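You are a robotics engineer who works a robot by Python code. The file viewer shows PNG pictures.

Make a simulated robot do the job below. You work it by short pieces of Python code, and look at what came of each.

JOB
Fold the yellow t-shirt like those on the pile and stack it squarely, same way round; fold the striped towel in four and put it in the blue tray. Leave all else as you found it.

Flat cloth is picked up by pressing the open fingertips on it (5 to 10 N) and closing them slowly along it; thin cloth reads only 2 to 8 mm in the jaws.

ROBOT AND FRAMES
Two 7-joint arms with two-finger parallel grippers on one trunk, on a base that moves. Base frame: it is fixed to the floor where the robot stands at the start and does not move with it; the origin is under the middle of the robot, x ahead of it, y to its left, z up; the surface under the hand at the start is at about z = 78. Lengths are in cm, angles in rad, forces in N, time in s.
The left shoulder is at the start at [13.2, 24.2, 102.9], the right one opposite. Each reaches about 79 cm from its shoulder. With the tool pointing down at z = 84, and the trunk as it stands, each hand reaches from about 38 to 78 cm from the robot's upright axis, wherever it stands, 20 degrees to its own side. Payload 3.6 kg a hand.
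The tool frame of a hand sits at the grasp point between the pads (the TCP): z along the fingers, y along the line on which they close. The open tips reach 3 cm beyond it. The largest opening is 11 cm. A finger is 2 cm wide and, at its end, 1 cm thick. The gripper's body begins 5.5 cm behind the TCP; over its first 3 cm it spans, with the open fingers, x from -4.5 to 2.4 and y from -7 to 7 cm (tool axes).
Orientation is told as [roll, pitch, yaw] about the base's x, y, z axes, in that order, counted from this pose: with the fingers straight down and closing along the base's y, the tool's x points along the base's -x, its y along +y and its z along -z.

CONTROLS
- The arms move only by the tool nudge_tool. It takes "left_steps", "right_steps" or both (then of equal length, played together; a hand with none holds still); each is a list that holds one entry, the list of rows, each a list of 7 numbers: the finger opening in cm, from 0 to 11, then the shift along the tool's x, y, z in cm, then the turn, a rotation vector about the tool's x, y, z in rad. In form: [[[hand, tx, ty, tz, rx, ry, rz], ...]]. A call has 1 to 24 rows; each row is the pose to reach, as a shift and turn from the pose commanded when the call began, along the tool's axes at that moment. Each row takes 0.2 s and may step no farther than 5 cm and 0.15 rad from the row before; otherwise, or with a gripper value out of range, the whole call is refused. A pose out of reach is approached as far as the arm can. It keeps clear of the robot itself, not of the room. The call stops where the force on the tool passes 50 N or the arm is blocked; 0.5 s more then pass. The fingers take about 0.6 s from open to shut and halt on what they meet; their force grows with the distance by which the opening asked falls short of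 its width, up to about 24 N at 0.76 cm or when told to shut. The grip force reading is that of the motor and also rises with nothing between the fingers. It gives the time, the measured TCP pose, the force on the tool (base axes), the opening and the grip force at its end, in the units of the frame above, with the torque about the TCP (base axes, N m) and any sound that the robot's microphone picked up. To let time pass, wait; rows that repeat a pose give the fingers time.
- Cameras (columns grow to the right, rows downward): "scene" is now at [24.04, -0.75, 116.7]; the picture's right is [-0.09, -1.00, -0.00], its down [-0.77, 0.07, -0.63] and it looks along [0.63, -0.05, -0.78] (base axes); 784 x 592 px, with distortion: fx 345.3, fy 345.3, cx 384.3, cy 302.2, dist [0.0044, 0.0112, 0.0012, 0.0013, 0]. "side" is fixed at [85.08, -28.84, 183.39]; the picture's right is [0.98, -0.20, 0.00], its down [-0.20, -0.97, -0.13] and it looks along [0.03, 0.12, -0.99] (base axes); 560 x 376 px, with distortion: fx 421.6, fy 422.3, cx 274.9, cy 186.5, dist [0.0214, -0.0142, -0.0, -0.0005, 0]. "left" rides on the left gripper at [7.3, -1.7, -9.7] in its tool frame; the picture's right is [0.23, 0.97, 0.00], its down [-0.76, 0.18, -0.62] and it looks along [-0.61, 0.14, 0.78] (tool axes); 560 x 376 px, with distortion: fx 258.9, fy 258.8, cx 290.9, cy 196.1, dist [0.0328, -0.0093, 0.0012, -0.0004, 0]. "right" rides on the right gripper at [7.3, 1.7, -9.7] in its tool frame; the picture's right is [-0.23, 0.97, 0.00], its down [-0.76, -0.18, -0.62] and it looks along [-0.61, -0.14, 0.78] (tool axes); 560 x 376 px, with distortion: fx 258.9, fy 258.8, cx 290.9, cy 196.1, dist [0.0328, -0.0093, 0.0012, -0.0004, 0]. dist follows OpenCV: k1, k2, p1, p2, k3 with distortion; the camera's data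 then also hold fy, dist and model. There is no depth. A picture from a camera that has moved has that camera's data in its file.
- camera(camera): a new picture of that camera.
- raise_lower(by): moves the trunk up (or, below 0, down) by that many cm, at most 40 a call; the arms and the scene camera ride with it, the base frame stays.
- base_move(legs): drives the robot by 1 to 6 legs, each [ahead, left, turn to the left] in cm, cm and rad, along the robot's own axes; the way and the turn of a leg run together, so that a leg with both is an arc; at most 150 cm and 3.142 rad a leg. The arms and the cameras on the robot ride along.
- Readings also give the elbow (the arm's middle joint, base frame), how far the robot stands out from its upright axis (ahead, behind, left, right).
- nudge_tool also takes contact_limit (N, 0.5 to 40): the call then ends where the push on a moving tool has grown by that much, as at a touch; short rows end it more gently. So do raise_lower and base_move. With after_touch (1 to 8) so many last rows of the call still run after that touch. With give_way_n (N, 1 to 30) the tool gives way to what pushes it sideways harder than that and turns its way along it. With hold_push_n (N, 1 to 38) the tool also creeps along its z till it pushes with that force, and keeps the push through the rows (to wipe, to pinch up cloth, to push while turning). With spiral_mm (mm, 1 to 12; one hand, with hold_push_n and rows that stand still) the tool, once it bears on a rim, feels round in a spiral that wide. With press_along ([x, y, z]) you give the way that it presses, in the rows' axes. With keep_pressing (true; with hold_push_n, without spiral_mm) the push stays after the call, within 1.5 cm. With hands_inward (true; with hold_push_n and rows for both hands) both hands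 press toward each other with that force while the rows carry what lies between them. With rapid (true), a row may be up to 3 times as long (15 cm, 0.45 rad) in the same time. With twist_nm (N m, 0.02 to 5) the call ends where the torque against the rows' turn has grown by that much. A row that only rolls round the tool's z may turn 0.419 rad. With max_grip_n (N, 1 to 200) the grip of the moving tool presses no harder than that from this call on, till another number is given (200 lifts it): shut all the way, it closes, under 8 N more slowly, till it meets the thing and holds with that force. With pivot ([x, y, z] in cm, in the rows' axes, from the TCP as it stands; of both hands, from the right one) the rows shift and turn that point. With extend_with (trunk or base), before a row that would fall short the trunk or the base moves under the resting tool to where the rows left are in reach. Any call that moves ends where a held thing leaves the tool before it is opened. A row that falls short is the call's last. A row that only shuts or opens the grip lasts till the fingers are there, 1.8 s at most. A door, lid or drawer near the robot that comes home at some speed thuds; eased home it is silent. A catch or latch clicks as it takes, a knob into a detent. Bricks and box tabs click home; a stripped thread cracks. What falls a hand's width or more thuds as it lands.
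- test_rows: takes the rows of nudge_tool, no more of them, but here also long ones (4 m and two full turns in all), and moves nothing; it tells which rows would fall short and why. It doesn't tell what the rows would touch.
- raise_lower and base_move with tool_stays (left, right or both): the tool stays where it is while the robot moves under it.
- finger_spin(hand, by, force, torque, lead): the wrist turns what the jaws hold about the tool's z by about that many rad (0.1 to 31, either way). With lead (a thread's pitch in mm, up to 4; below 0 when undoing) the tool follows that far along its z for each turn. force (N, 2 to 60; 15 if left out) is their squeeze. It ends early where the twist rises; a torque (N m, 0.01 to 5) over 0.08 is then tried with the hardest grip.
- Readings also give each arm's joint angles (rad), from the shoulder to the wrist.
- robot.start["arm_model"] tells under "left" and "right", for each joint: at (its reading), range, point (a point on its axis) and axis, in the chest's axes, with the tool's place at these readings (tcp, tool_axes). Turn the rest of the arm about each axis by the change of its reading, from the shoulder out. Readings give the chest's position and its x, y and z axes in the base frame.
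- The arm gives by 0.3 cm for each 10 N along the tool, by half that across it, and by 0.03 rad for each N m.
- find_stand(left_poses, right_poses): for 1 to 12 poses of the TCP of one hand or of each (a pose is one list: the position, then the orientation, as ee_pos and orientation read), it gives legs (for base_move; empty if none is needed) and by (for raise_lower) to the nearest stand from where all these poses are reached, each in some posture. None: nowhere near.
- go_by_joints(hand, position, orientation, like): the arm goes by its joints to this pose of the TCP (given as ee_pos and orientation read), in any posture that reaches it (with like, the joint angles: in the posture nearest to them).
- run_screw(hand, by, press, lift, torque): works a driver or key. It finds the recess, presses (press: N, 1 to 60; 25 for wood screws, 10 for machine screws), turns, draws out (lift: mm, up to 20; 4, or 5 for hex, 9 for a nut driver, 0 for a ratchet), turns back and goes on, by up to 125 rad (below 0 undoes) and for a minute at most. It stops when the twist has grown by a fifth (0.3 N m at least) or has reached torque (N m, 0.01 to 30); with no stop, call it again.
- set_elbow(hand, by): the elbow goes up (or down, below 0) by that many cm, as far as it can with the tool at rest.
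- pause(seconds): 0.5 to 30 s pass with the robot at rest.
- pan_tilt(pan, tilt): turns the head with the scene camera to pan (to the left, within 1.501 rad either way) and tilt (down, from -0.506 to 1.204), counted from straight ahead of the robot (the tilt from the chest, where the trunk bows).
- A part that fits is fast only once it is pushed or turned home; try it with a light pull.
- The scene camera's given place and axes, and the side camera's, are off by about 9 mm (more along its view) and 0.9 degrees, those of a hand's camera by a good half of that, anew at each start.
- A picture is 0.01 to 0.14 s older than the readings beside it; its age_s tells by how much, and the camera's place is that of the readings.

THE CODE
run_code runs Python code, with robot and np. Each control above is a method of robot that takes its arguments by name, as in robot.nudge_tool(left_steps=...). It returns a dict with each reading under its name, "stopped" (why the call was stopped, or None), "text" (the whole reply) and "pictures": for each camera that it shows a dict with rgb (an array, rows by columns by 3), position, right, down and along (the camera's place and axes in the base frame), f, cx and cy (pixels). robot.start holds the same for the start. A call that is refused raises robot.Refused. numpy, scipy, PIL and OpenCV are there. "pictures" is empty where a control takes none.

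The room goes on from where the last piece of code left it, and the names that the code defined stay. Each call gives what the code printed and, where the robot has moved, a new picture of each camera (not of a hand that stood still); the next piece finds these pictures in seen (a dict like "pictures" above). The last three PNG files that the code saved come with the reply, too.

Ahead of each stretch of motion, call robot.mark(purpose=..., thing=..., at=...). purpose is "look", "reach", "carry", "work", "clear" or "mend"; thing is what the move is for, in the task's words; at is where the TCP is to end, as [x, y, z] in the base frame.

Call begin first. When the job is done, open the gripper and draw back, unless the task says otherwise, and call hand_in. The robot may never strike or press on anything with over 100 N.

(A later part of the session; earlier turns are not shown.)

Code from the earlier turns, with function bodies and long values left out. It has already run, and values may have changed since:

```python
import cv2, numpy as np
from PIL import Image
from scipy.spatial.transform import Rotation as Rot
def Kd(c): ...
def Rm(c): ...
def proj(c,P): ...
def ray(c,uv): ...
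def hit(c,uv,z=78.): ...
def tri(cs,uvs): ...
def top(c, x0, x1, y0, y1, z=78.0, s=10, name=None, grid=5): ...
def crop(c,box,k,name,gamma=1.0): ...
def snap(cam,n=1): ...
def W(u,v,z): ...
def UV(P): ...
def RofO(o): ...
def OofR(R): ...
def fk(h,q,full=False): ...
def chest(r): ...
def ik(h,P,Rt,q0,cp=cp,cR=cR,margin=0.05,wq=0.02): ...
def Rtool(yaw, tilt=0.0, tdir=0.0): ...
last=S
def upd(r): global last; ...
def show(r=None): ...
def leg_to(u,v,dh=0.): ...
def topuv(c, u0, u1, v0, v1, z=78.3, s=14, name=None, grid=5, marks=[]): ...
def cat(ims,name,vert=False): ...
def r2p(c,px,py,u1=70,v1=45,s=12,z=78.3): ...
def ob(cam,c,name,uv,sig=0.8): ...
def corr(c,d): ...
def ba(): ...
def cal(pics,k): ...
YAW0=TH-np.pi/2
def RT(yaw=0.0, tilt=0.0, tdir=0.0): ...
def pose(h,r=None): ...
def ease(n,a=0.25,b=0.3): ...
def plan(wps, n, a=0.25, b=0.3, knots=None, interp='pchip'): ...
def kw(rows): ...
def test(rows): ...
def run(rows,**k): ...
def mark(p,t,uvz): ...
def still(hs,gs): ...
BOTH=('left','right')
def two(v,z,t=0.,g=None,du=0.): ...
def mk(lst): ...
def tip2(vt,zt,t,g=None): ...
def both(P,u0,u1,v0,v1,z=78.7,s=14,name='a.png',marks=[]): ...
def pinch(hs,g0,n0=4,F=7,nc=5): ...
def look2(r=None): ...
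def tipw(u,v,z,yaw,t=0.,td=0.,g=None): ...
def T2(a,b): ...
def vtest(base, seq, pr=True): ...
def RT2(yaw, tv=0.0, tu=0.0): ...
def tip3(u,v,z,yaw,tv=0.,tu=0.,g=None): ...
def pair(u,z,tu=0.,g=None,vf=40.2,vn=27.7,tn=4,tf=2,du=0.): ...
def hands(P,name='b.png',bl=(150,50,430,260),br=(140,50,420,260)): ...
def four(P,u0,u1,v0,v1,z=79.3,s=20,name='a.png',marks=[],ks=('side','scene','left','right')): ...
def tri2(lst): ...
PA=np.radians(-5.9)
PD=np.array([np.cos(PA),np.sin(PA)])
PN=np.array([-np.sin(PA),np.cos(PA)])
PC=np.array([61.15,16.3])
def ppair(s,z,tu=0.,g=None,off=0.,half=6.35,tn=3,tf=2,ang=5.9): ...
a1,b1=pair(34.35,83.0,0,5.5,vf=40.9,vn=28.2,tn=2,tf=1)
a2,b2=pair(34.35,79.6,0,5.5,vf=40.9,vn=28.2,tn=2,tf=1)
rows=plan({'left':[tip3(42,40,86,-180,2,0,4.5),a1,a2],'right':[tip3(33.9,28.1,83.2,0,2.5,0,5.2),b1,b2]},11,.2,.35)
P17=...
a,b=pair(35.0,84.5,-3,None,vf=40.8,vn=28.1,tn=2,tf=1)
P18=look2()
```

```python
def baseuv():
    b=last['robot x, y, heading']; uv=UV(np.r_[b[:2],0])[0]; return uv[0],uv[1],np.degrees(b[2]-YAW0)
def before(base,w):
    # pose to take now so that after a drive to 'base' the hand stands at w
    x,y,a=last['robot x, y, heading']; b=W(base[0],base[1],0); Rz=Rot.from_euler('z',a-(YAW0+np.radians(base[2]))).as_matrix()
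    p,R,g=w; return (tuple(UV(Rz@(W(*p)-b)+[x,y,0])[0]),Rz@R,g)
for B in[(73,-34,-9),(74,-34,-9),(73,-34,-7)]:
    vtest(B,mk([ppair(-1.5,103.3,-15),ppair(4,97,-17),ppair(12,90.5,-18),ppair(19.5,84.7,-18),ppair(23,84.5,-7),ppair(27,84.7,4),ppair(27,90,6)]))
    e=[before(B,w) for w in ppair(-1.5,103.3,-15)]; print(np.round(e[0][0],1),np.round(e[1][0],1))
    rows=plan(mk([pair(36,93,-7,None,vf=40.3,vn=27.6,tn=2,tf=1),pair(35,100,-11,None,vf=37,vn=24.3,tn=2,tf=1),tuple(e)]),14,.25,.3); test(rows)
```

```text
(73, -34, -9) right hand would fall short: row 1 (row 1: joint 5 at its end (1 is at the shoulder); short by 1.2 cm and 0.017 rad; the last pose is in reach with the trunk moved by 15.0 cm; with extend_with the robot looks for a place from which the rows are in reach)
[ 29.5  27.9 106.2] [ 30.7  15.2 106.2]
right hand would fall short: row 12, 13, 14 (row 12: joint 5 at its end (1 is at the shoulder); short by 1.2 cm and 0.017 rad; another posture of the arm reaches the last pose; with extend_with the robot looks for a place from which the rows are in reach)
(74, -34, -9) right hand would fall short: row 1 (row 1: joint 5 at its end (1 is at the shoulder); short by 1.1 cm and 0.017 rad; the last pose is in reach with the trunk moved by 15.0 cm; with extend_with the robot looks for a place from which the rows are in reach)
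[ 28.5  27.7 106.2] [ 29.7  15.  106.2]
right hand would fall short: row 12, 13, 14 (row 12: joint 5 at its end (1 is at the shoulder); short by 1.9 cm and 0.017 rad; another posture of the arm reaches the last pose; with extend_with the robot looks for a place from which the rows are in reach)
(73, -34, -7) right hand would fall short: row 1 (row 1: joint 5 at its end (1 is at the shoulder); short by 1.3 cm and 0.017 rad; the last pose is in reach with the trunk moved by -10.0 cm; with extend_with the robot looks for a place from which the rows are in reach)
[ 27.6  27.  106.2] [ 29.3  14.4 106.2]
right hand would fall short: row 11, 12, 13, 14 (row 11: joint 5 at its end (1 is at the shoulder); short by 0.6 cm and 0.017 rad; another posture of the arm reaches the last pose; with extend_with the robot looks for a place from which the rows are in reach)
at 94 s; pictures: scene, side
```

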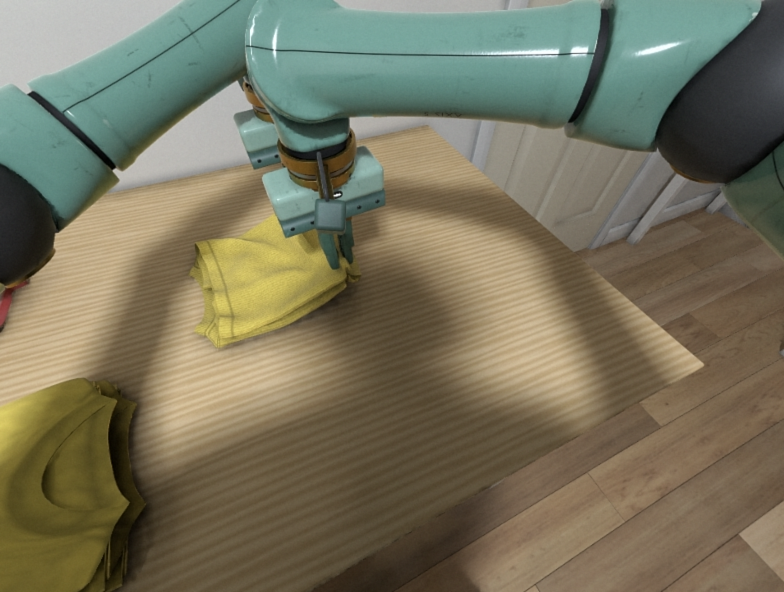

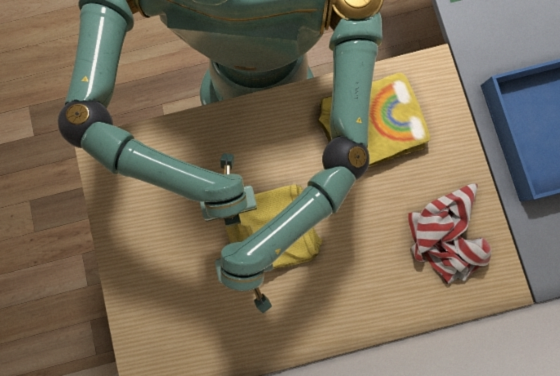

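```python
B=(73,-34,-9)
t1=vtest(B,mk([ppair(-1.5,103.3,-5,tn=5),ppair(4,97,-11,tn=5),ppair(12,90.5,-16),ppair(19.5,84.7,-18),ppair(23,84.5,-7),ppair(27,84.7,4),ppair(27,90,6)]))
e=[before(B,w) for w in ppair(-1.5,103.3,-5,tn=5)]
rows=plan(mk([pair(36,93,-4,None,vf=40.3,vn=27.6,tn=3,tf=1),pair(35,100,-5,None,vf=37,vn=24.3,tn=4,tf=1),tuple(e)]),14,.25,.3); t2=test(rows)
if 'every' in t1 and 'every' in t2:
    r=run(rows); show()
    if r['stopped'] is None and min(r['left_opening'],r['right_opening'])>0.5:
        P19=look2()
        r=upd(robot.base_move(legs=[leg_to(B[0],B[1],np.radians(B[2]))])); show(); print(r['text'][-60:])
```

```text
(73, -34, -9) every row is in reach
every row is in reach
["left joints allow a turn about the tool's z of: [2.443, -4.189]", "right joints allow a turn about the tool's z of: [1.396, -5.061]"]
t 98.2 stopped: None
  left uvz [ 28.96  27.86 106.29] o [0.084, 0.033, 1.532] F [-0.1, 0.1, 0.0] open 0.85 grip 23.4 q [2.218, -0.024, -1.279, 1.016, 2.618, -2.414, -0.85] elb [ 57.  22. 114.]
  right uvz [ 30.1   15.18 106.26] o [-0.089, -0.081, -1.606] F [0.3, 0.0, -0.5] open 0.76 grip 20.4 q [2.578, 0.386, -1.627, 1.794, 2.824, -2.068, 1.836] elb [  8.  -2. 122.]
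  base uv [ 52.4 -25.2] hd -0.356 out [66.0, 31.0, 30.0, 39.0]
t 101.7 stopped: None
  left uvz [ 61.21  22.13 106.31] o [0.086, 0.035, 1.733] F [0.3, 0.2, -0.2] open 0.85 grip 24.2 q [2.218, -0.024, -1.279, 1.014, 2.616, -2.414, -0.852] elb [ 87.  11. 114.]
  right uvz [ 59.71   9.4  106.31] o [-0.087, -0.085, -1.403] F [0.0, 0.1, -0.6] open 0.76 grip 20.2 q [2.58, 0.389, -1.625, 1.799, 2.817, -2.063, 1.838] elb [ 35.  -3. 122.]
  base uv [ 73.  -34.4] hd -0.153 out [66.0, 30.0, 30.0, 39.0]
], [-0.0309, -0.315, 0.9486]]
head pan, tilt: [-0.087, 0.89]
at 102 s; pictures: scene, right, left, side
```

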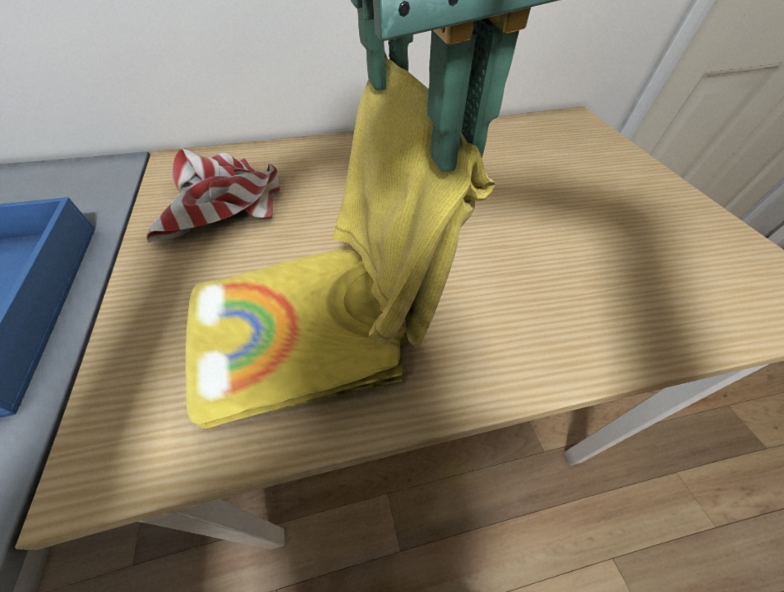

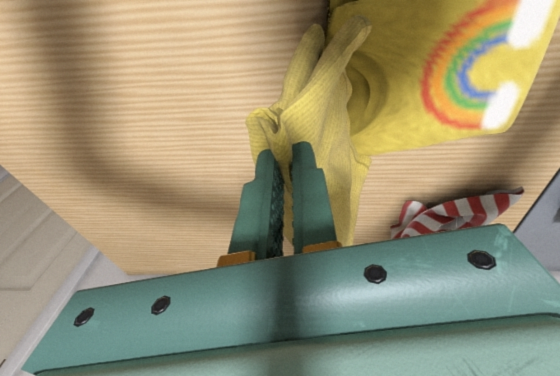

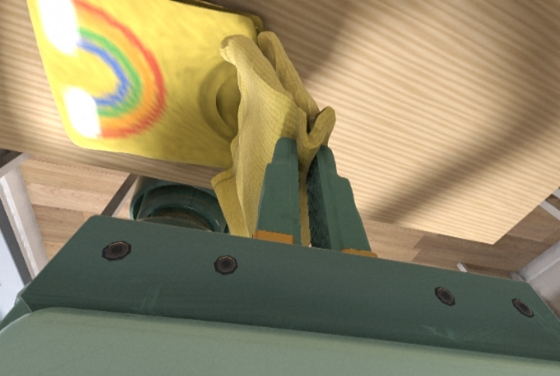

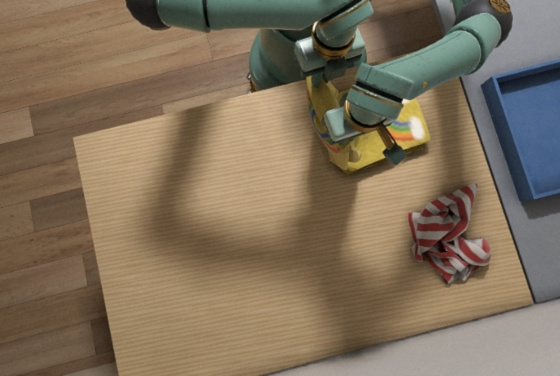

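```python
P20=look2()
cat([Image.fromarray(P20['scene']['rgb']).crop((300,130,510,380)).resize((840,1000),Image.BICUBIC),Image.fromarray(P20['left']['rgb']).crop((190,10,350,260)).resize((640,1000),Image.BICUBIC)],'a.png')
crop(P20['right'],(230,0,400,250),4,'b.png')
C={k:cal(P20,k) for k in P20}
print('hem near',tri2([(C['scene'],(372,335)),(C['right'],(362,18)),(C['left'],(212,180))]))
print('hem far',tri2([(C['scene'],(335,238)),(C['right'],(371,158)),(C['left'],(228,37))]))
print('sh near',tri2([(C['scene'],(418,343)),(C['right'],(317,24))]))
four(P20,52,92,0,30,z=81.7,name='c.png')
```

```text
hem near (array([65.47,  7.37, 86.37]), array([0.5 , 0.66, 0.31]))
hem far (array([67.15, 24.17, 85.01]), array([0.43, 0.76, 0.41]))
sh near (array([60.99,  6.89, 85.02]), array([0.16, 0.16]))
at 103 s; pictures: a.png, b.png, c.png
```

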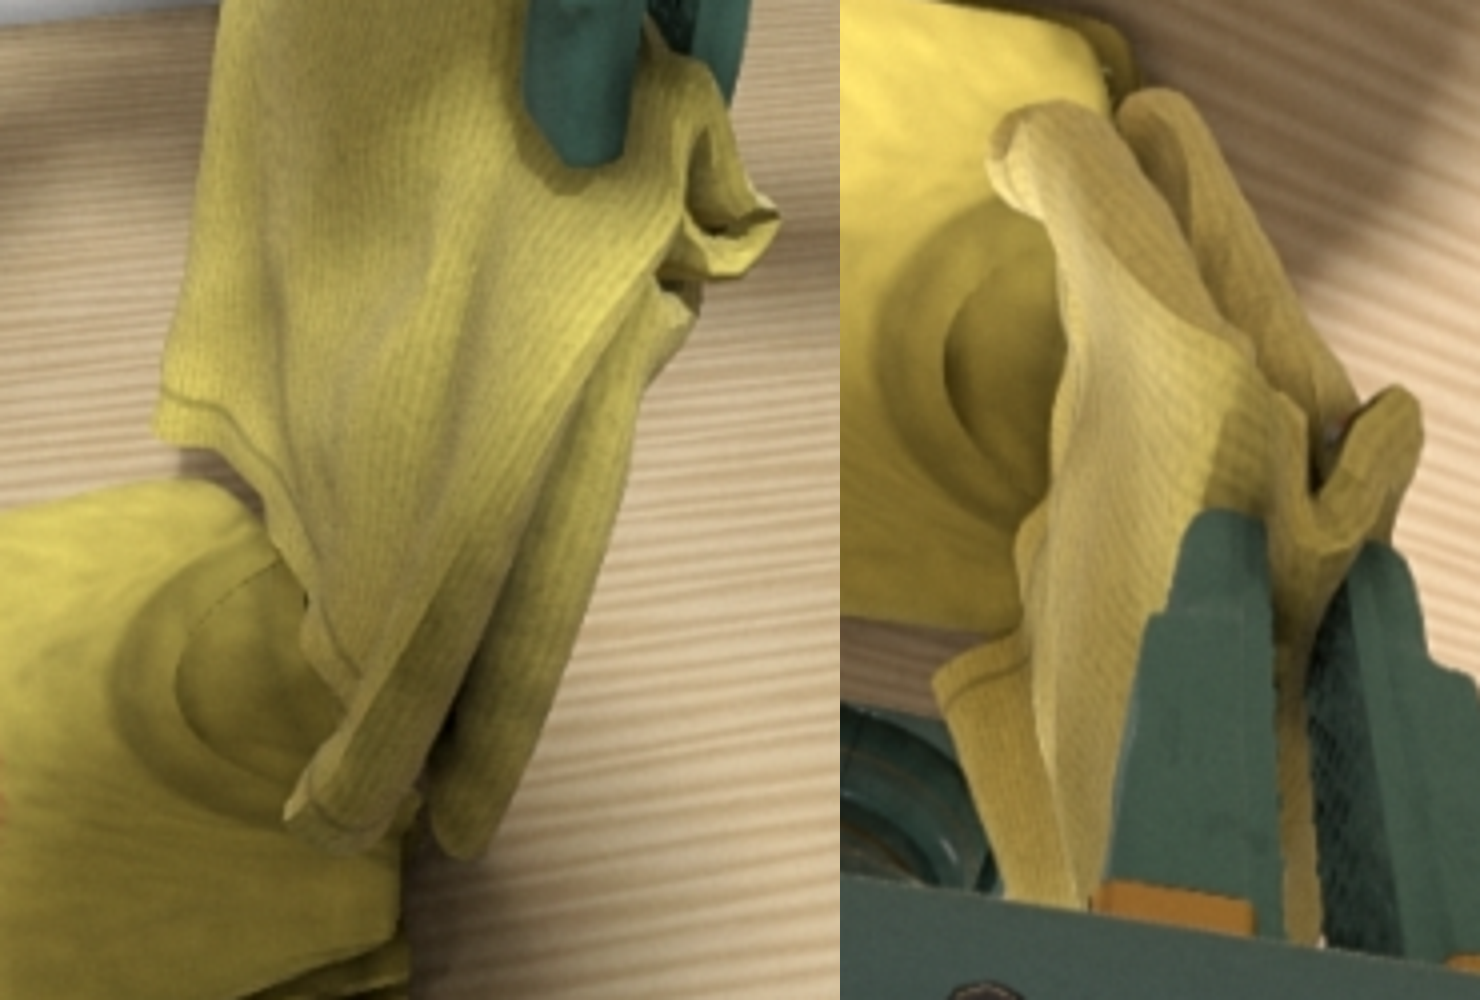

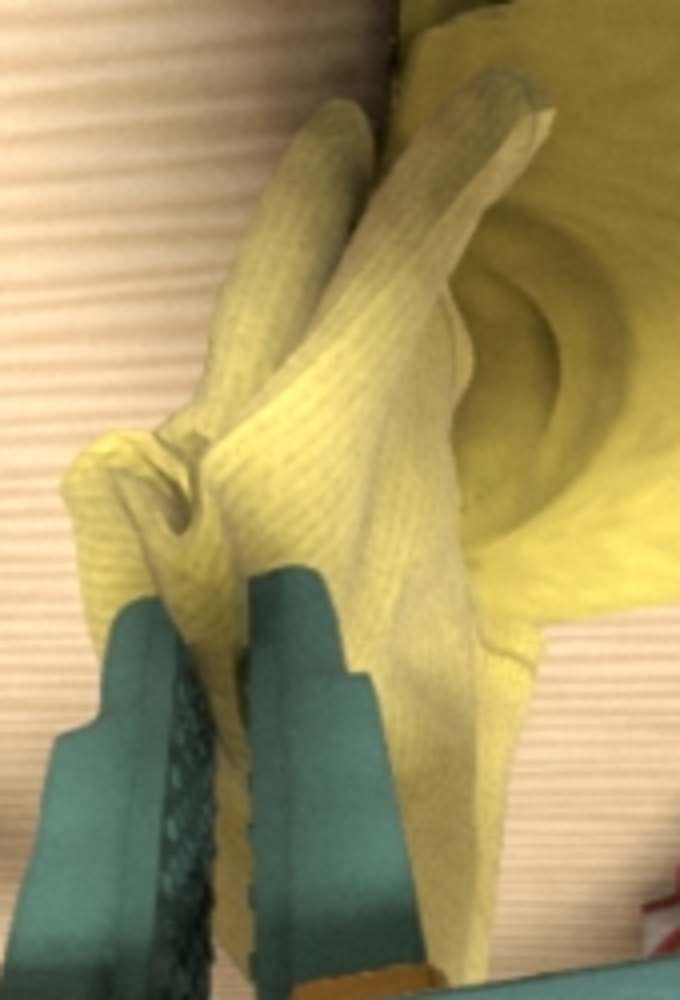

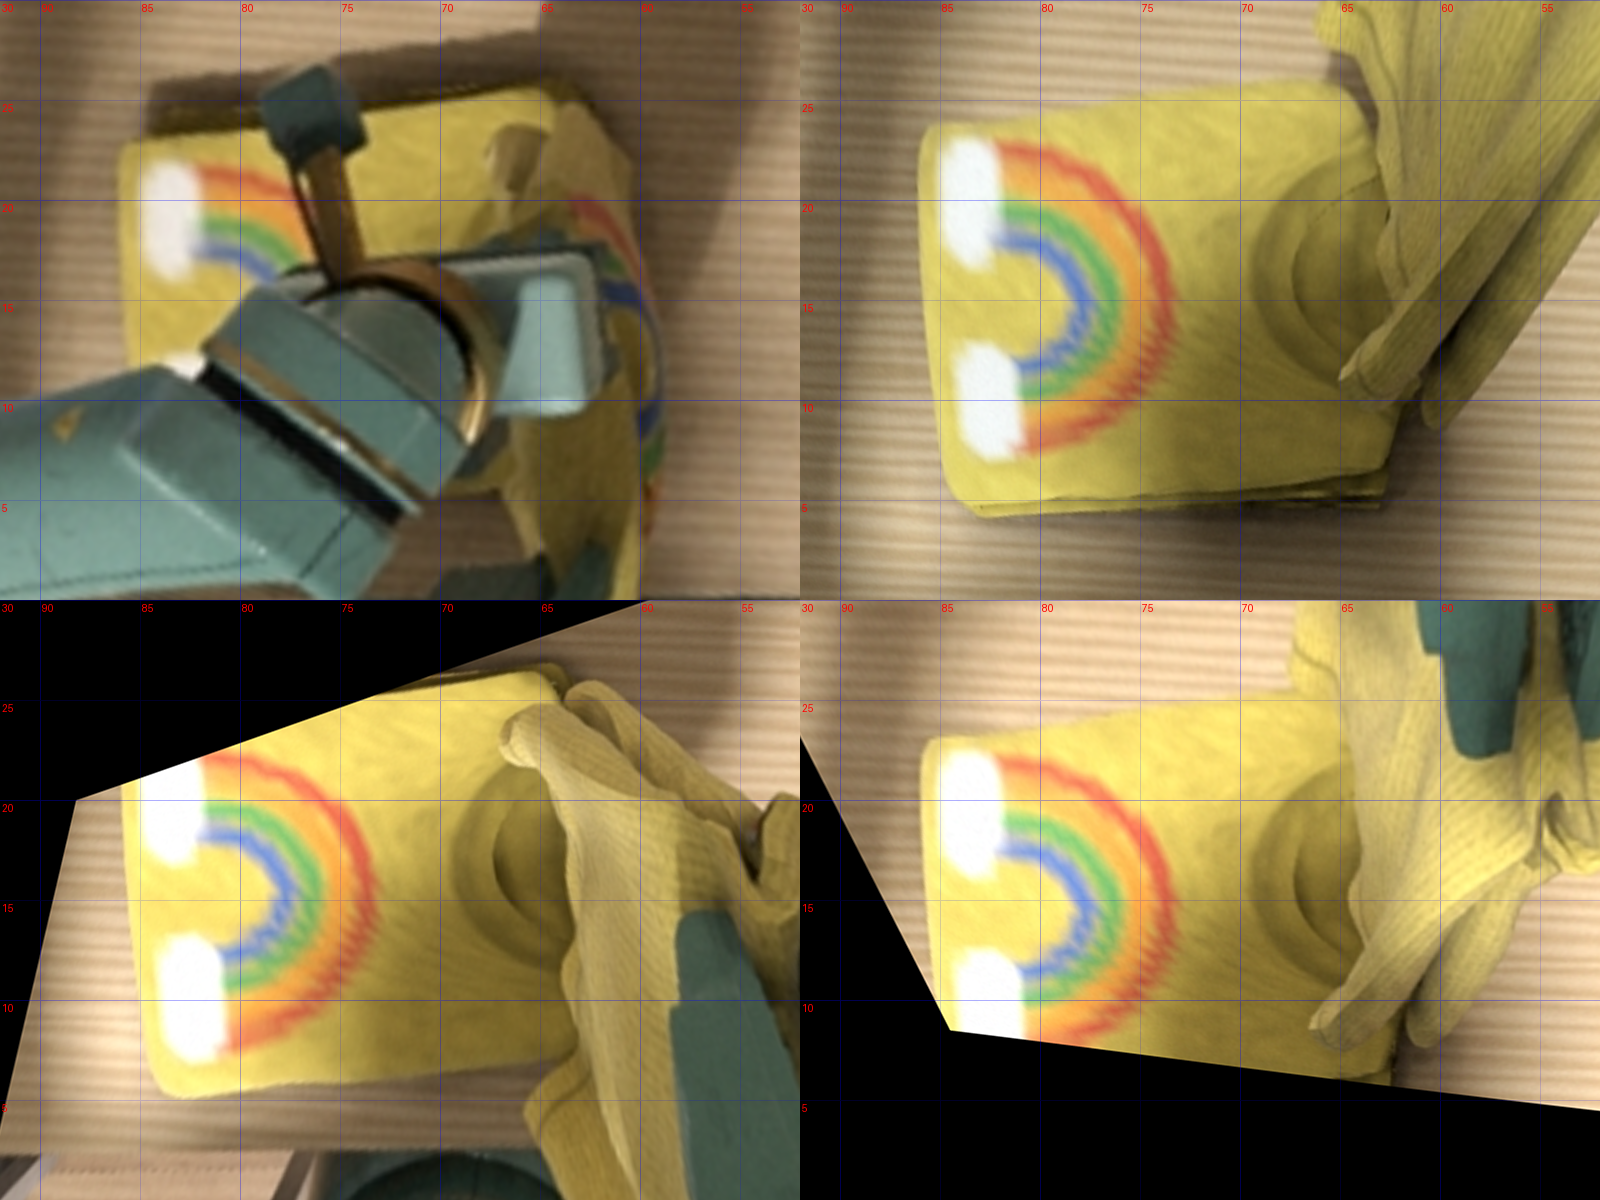

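```python
kk=dict(half=6.4)
wp=[ppair(-5.5,101.3,-6,tn=5,**kk),ppair(-6.5,98.6,-7,tn=5,**kk),ppair(-3,98.0,-8,tn=5,**kk),ppair(1.5,97.6,-10,tn=5,**kk),ppair(7.3,93.3,-13,tn=4,**kk),ppair(14,87.9,-16,**kk),ppair(19.4,84.9,-18,**kk)]
rows=plan(mk(wp),24,.1,.25)
if 'every' in test(rows):
    mark('carry','yellow t-shirt',wp[-1][0][0]); r=run(rows); show()
    P21=look2(); four(P21,52,92,0,30,z=83.5)
```

```text
every row is in reach
["left joints allow a turn about the tool's z of: [2.269, -4.363]", "right joints allow a turn about the tool's z of: [0.873, -5.76]"]
t 109.3 stopped: None
  left uvz [81.97 20.5  87.73] o [0.309, 0.035, 1.738] F [-0.4, 0.0, 0.6] open 0.83 grip 23.5 q [1.525, 0.812, -1.002, 1.993, 2.145, -1.995, -1.127] elb [112.   8.  96.]
  right uvz [80.72  7.73 87.67] o [-0.314, -0.054, -1.396] F [-0.5, -0.4, 0.7] open 0.76 grip 20.3 q [2.194, -0.41, -1.714, 1.374, 2.513, -2.073, 2.171] elb [ 58.   3. 110.]
  base uv [ 72.9 -34.3] hd -0.153 out [61.0, 30.0, 53.0, 31.0]
at 109 s; pictures: scene, right, left, side, a.png
```

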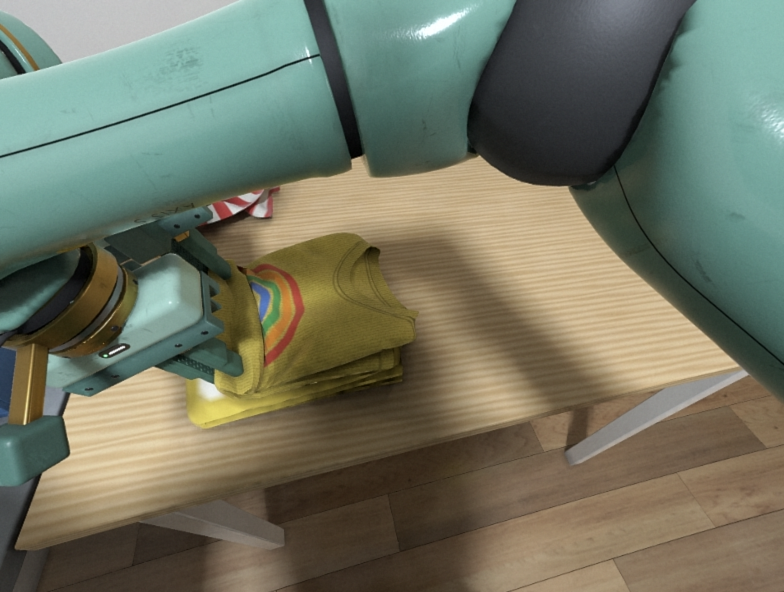

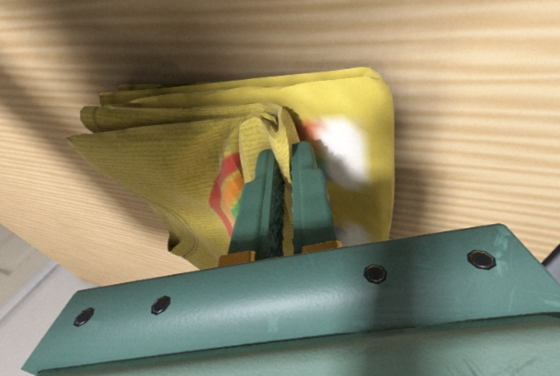

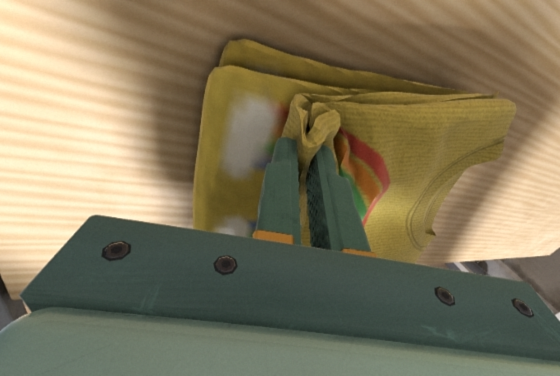

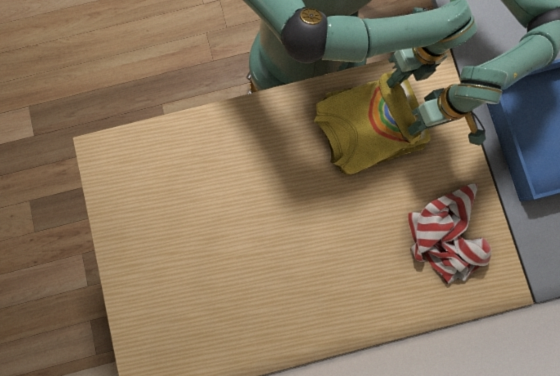

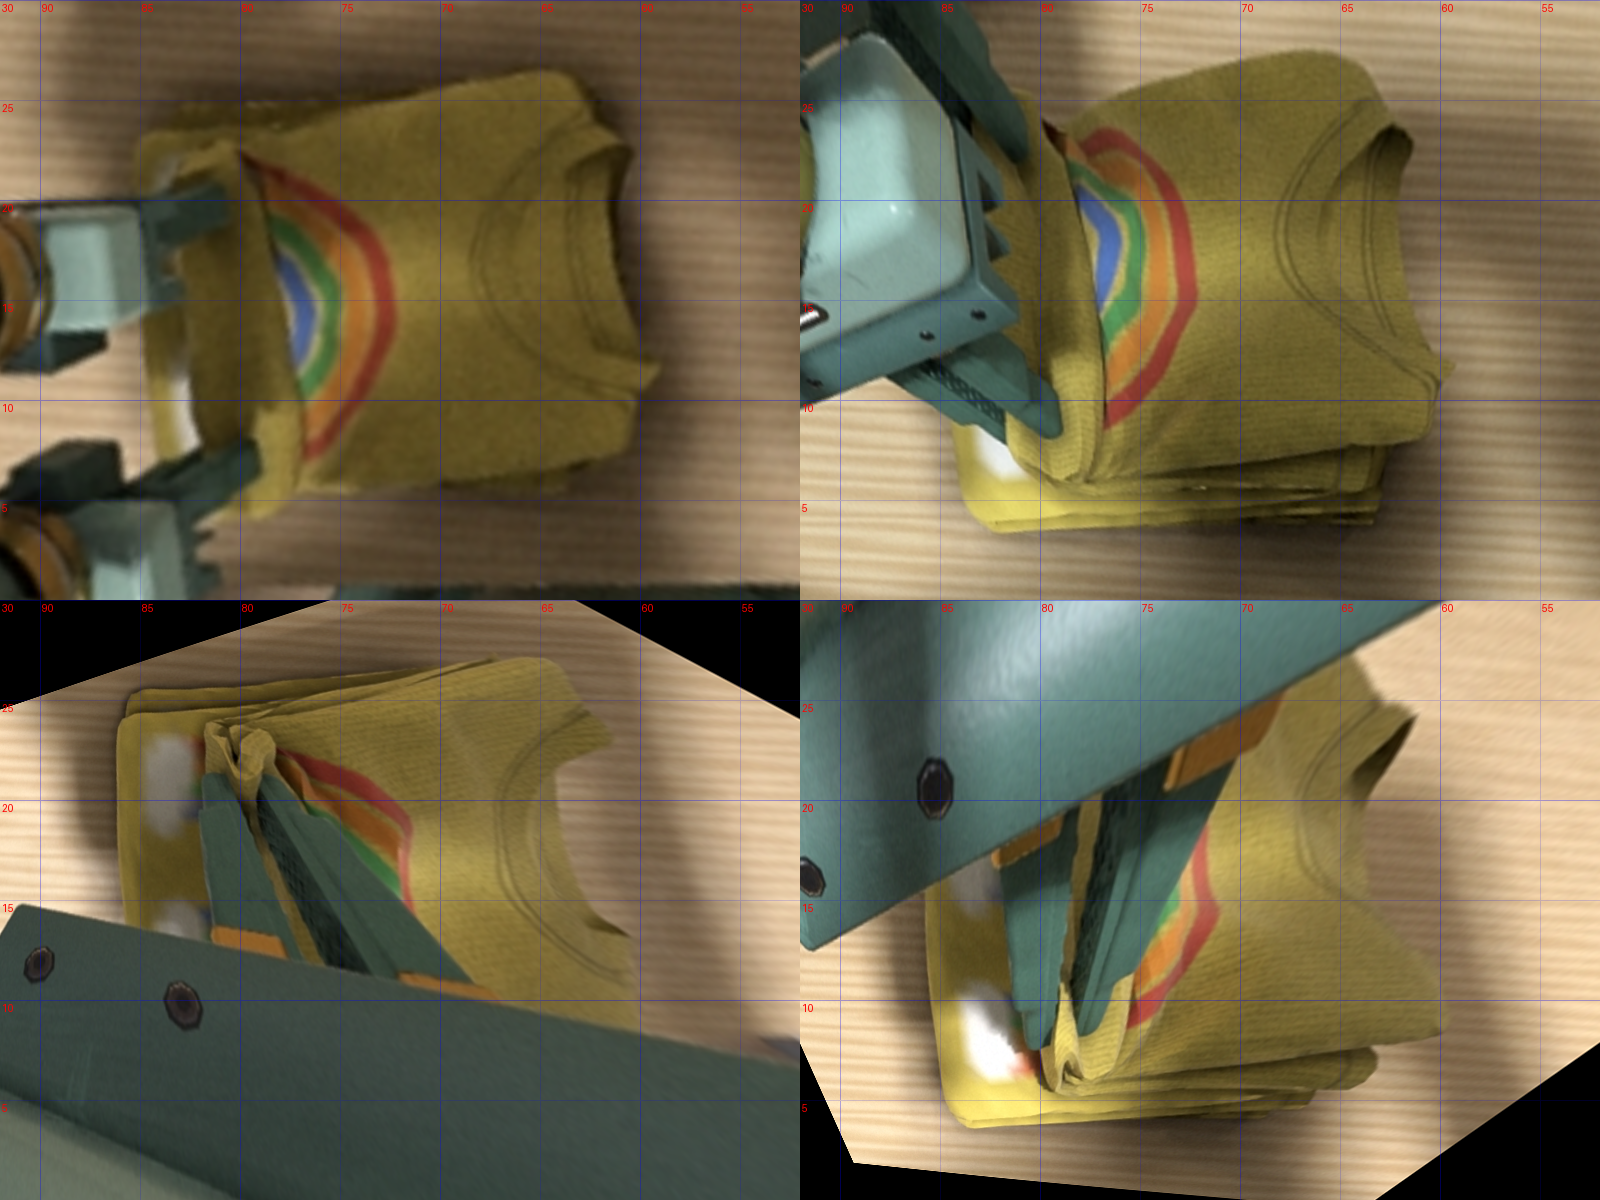

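```python
rows=plan(mk([ppair(20.2,84.8,-17,off=-0.2,**kk)]),3)
for h in BOTH: rows[h]+=[[g]+rows[h][-1][1:] for g in(3.0,6.5)]
if 'every' in test(rows):
    mark('clear','yellow t-shirt',(82,20.3,87.7)); r=run(rows); show()
    P22=look2(); hands(P22,'b.png',(120,30,440,270),(120,30,440,270)); crop(P22['scene'],(150,210,430,440),5,'a.png',0.8)
```

```text
every row is in reach
["left joints allow a turn about the tool's z of: [2.269, -4.363]", "right joints allow a turn about the tool's z of: [0.698, -5.411]"]
t 115.5 stopped: None
  left uvz [82.67 20.22 87.71] o [0.3, 0.03, 1.735] F [-0.2, -0.4, 0.5] open 6.53 grip 0.0 q [1.525, 0.834, -1.002, 2.004, 2.161, -2.0, -1.133] elb [113.   7.  96.]
  right uvz [81.42  7.39 87.69] o [-0.293, -0.047, -1.398] F [0.3, 0.1, 0.0] open 6.44 grip 0.1 q [2.016, -0.408, -1.566, 1.363, 2.484, -2.332, 2.36] elb [ 58.   4. 106.]
  base uv [ 72.9 -34.3] hd -0.153 out [61.0, 30.0, 53.0, 31.0]
at 116 s; pictures: scene, right, left, side, b.png, a.png
```

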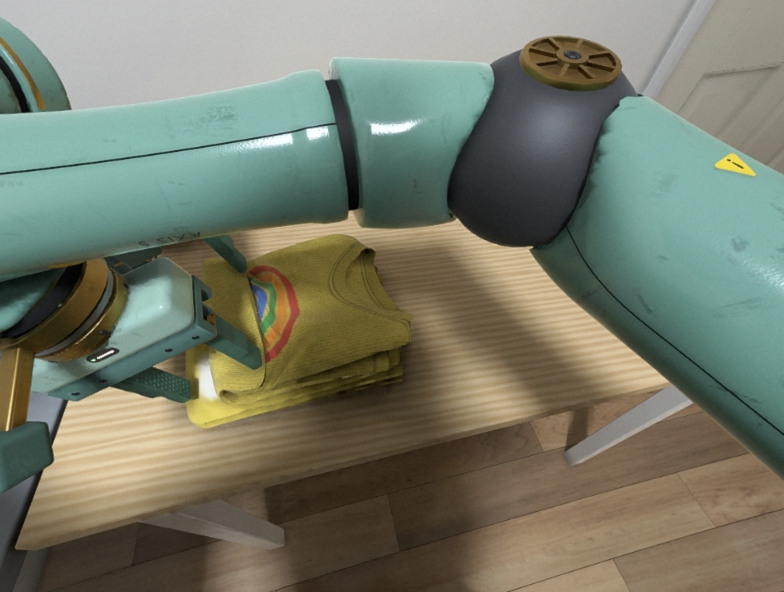

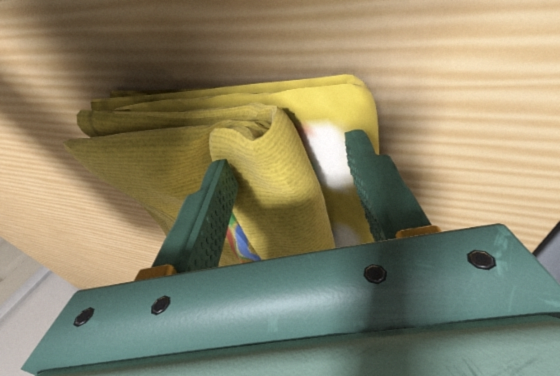

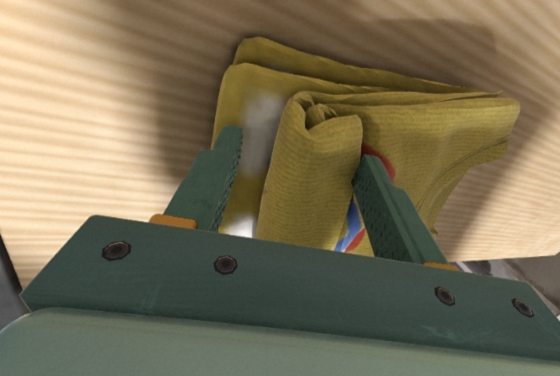

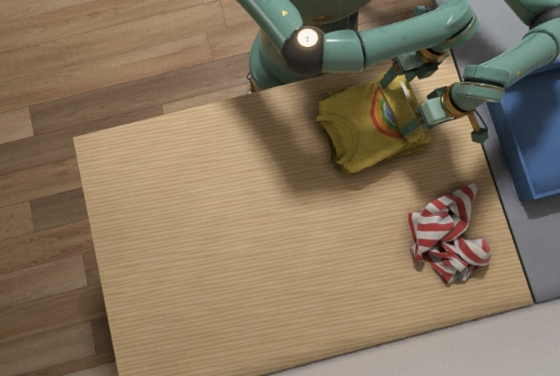

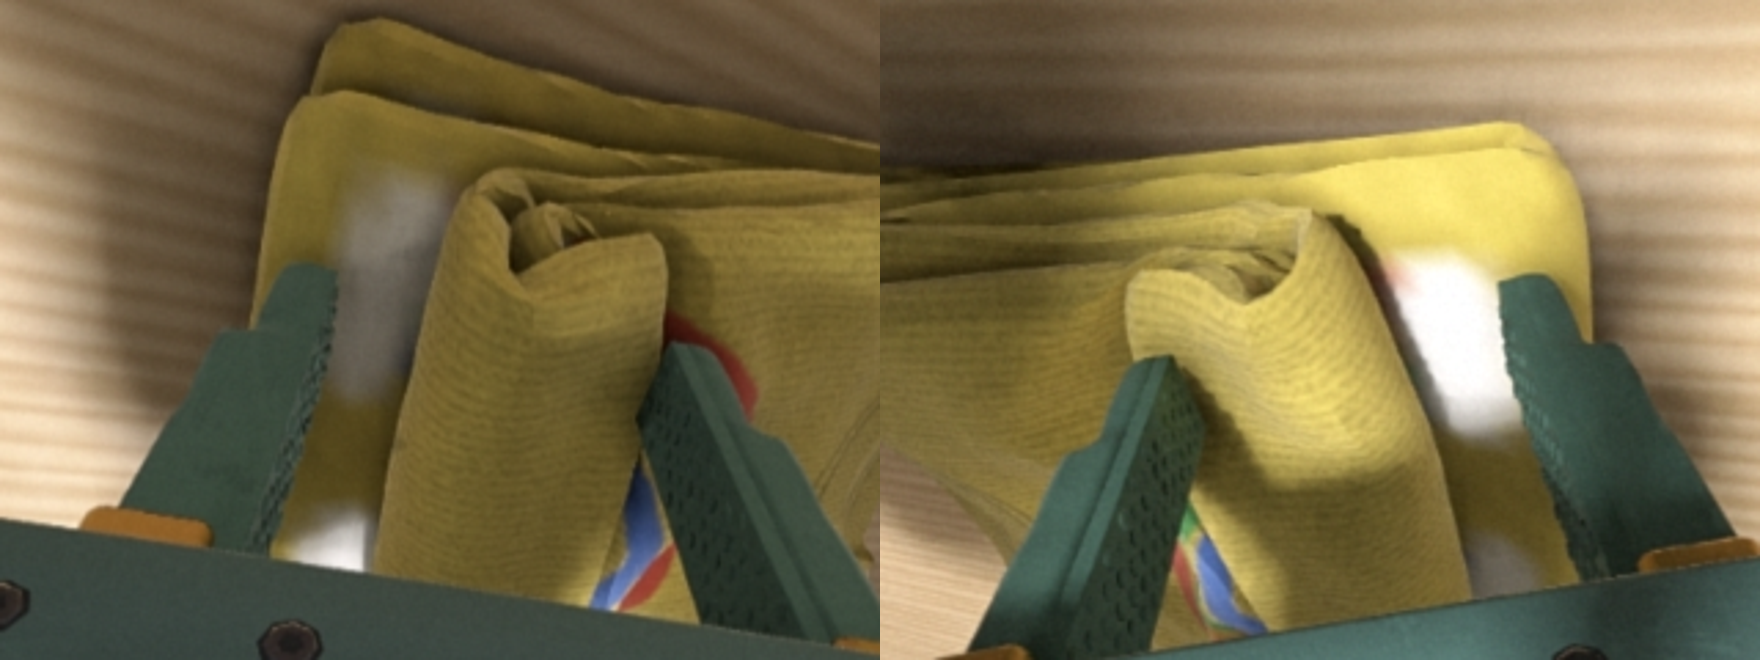

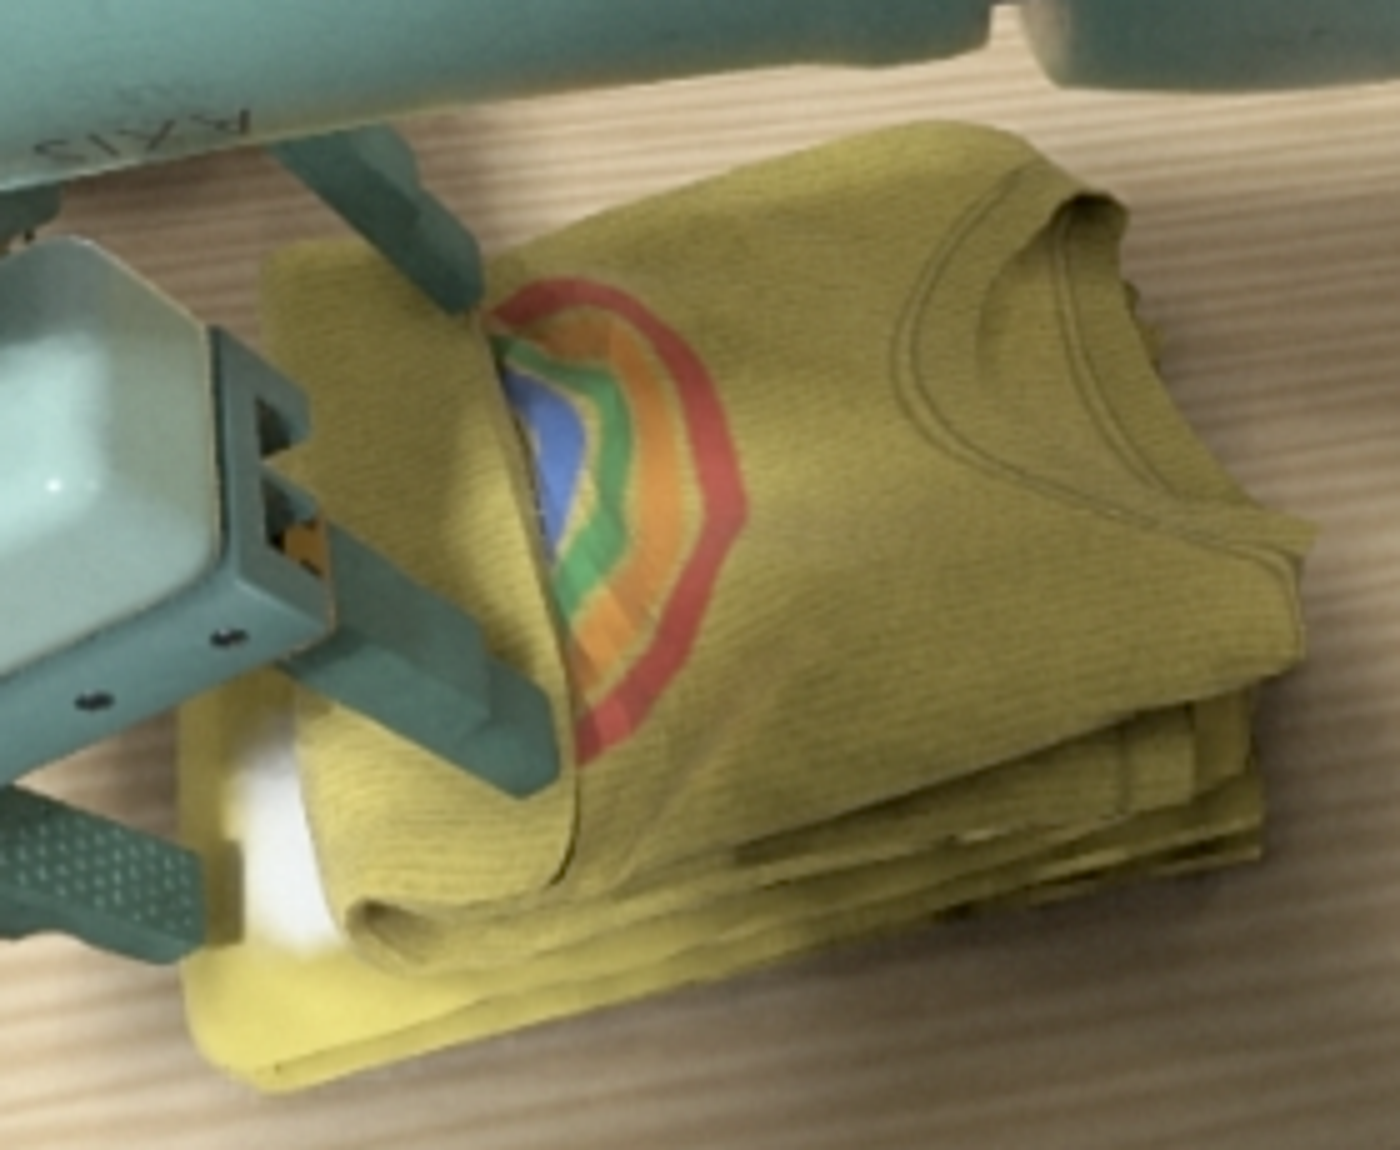

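```python
def pp(s,z,tu,g,**k):
    a,b=ppair(s,z,tu,g,off=-0.2,half=6.3,**k)
    return (tuple(np.array(a[0])+[0,0,-0.15]),a[1],a[2]),(tuple(np.array(b[0])+[0,0,0.15]),b[1],b[2])
wp=[pp(19.3,86.0,-11,8.0),pp(18.1,85.7,-4,8.5),pp(18.3,84.2,0,8.5),pp(22,84.0,0,8.5),pp(25.8,84.3,2,8.5),pp(28,86.0,6,8.5),pp(27,91,8,8.5)]
rows=plan(mk(wp),18,.12,.15,knots=[0,.1,.2,.32,.52,.72,.85,1])
if 'every' in test(rows):
    mark('work','yellow t-shirt',wp[4][0][0]); r=run(rows); show()
    P23=look2(); four(P23,52,92,0,30,z=84.0); crop(P23['scene'],(150,210,430,440),5,'b.png',0.8)
```

```text
every row is in reach
["left joints allow a turn about the tool's z of: [2.443, -4.538]", "right joints allow a turn about the tool's z of: [1.396, -5.236]"]
t 120.2 stopped: None
  left uvz [88.23 19.46 93.73] o [-0.133, 0.039, 1.728] F [0.1, 0.1, 0.1] open 8.53 grip 0.2 q [2.051, 0.822, -1.45, 1.934, 2.601, -2.393, -0.855] elb [112.   8. 107.]
  right uvz [86.92  6.98 94.06] o [0.131, -0.054, -1.421] F [-0.1, 0.1, -0.7] open 8.44 grip 0.1 q [1.936, -0.37, -1.274, 1.407, 2.251, -2.133, 2.255] elb [ 57.   5. 105.]
  base uv [ 72.9 -34.3] hd -0.153 out [60.0, 30.0, 52.0, 31.0]
at 120 s; pictures: scene, right, left, side, a.png, b.png
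```

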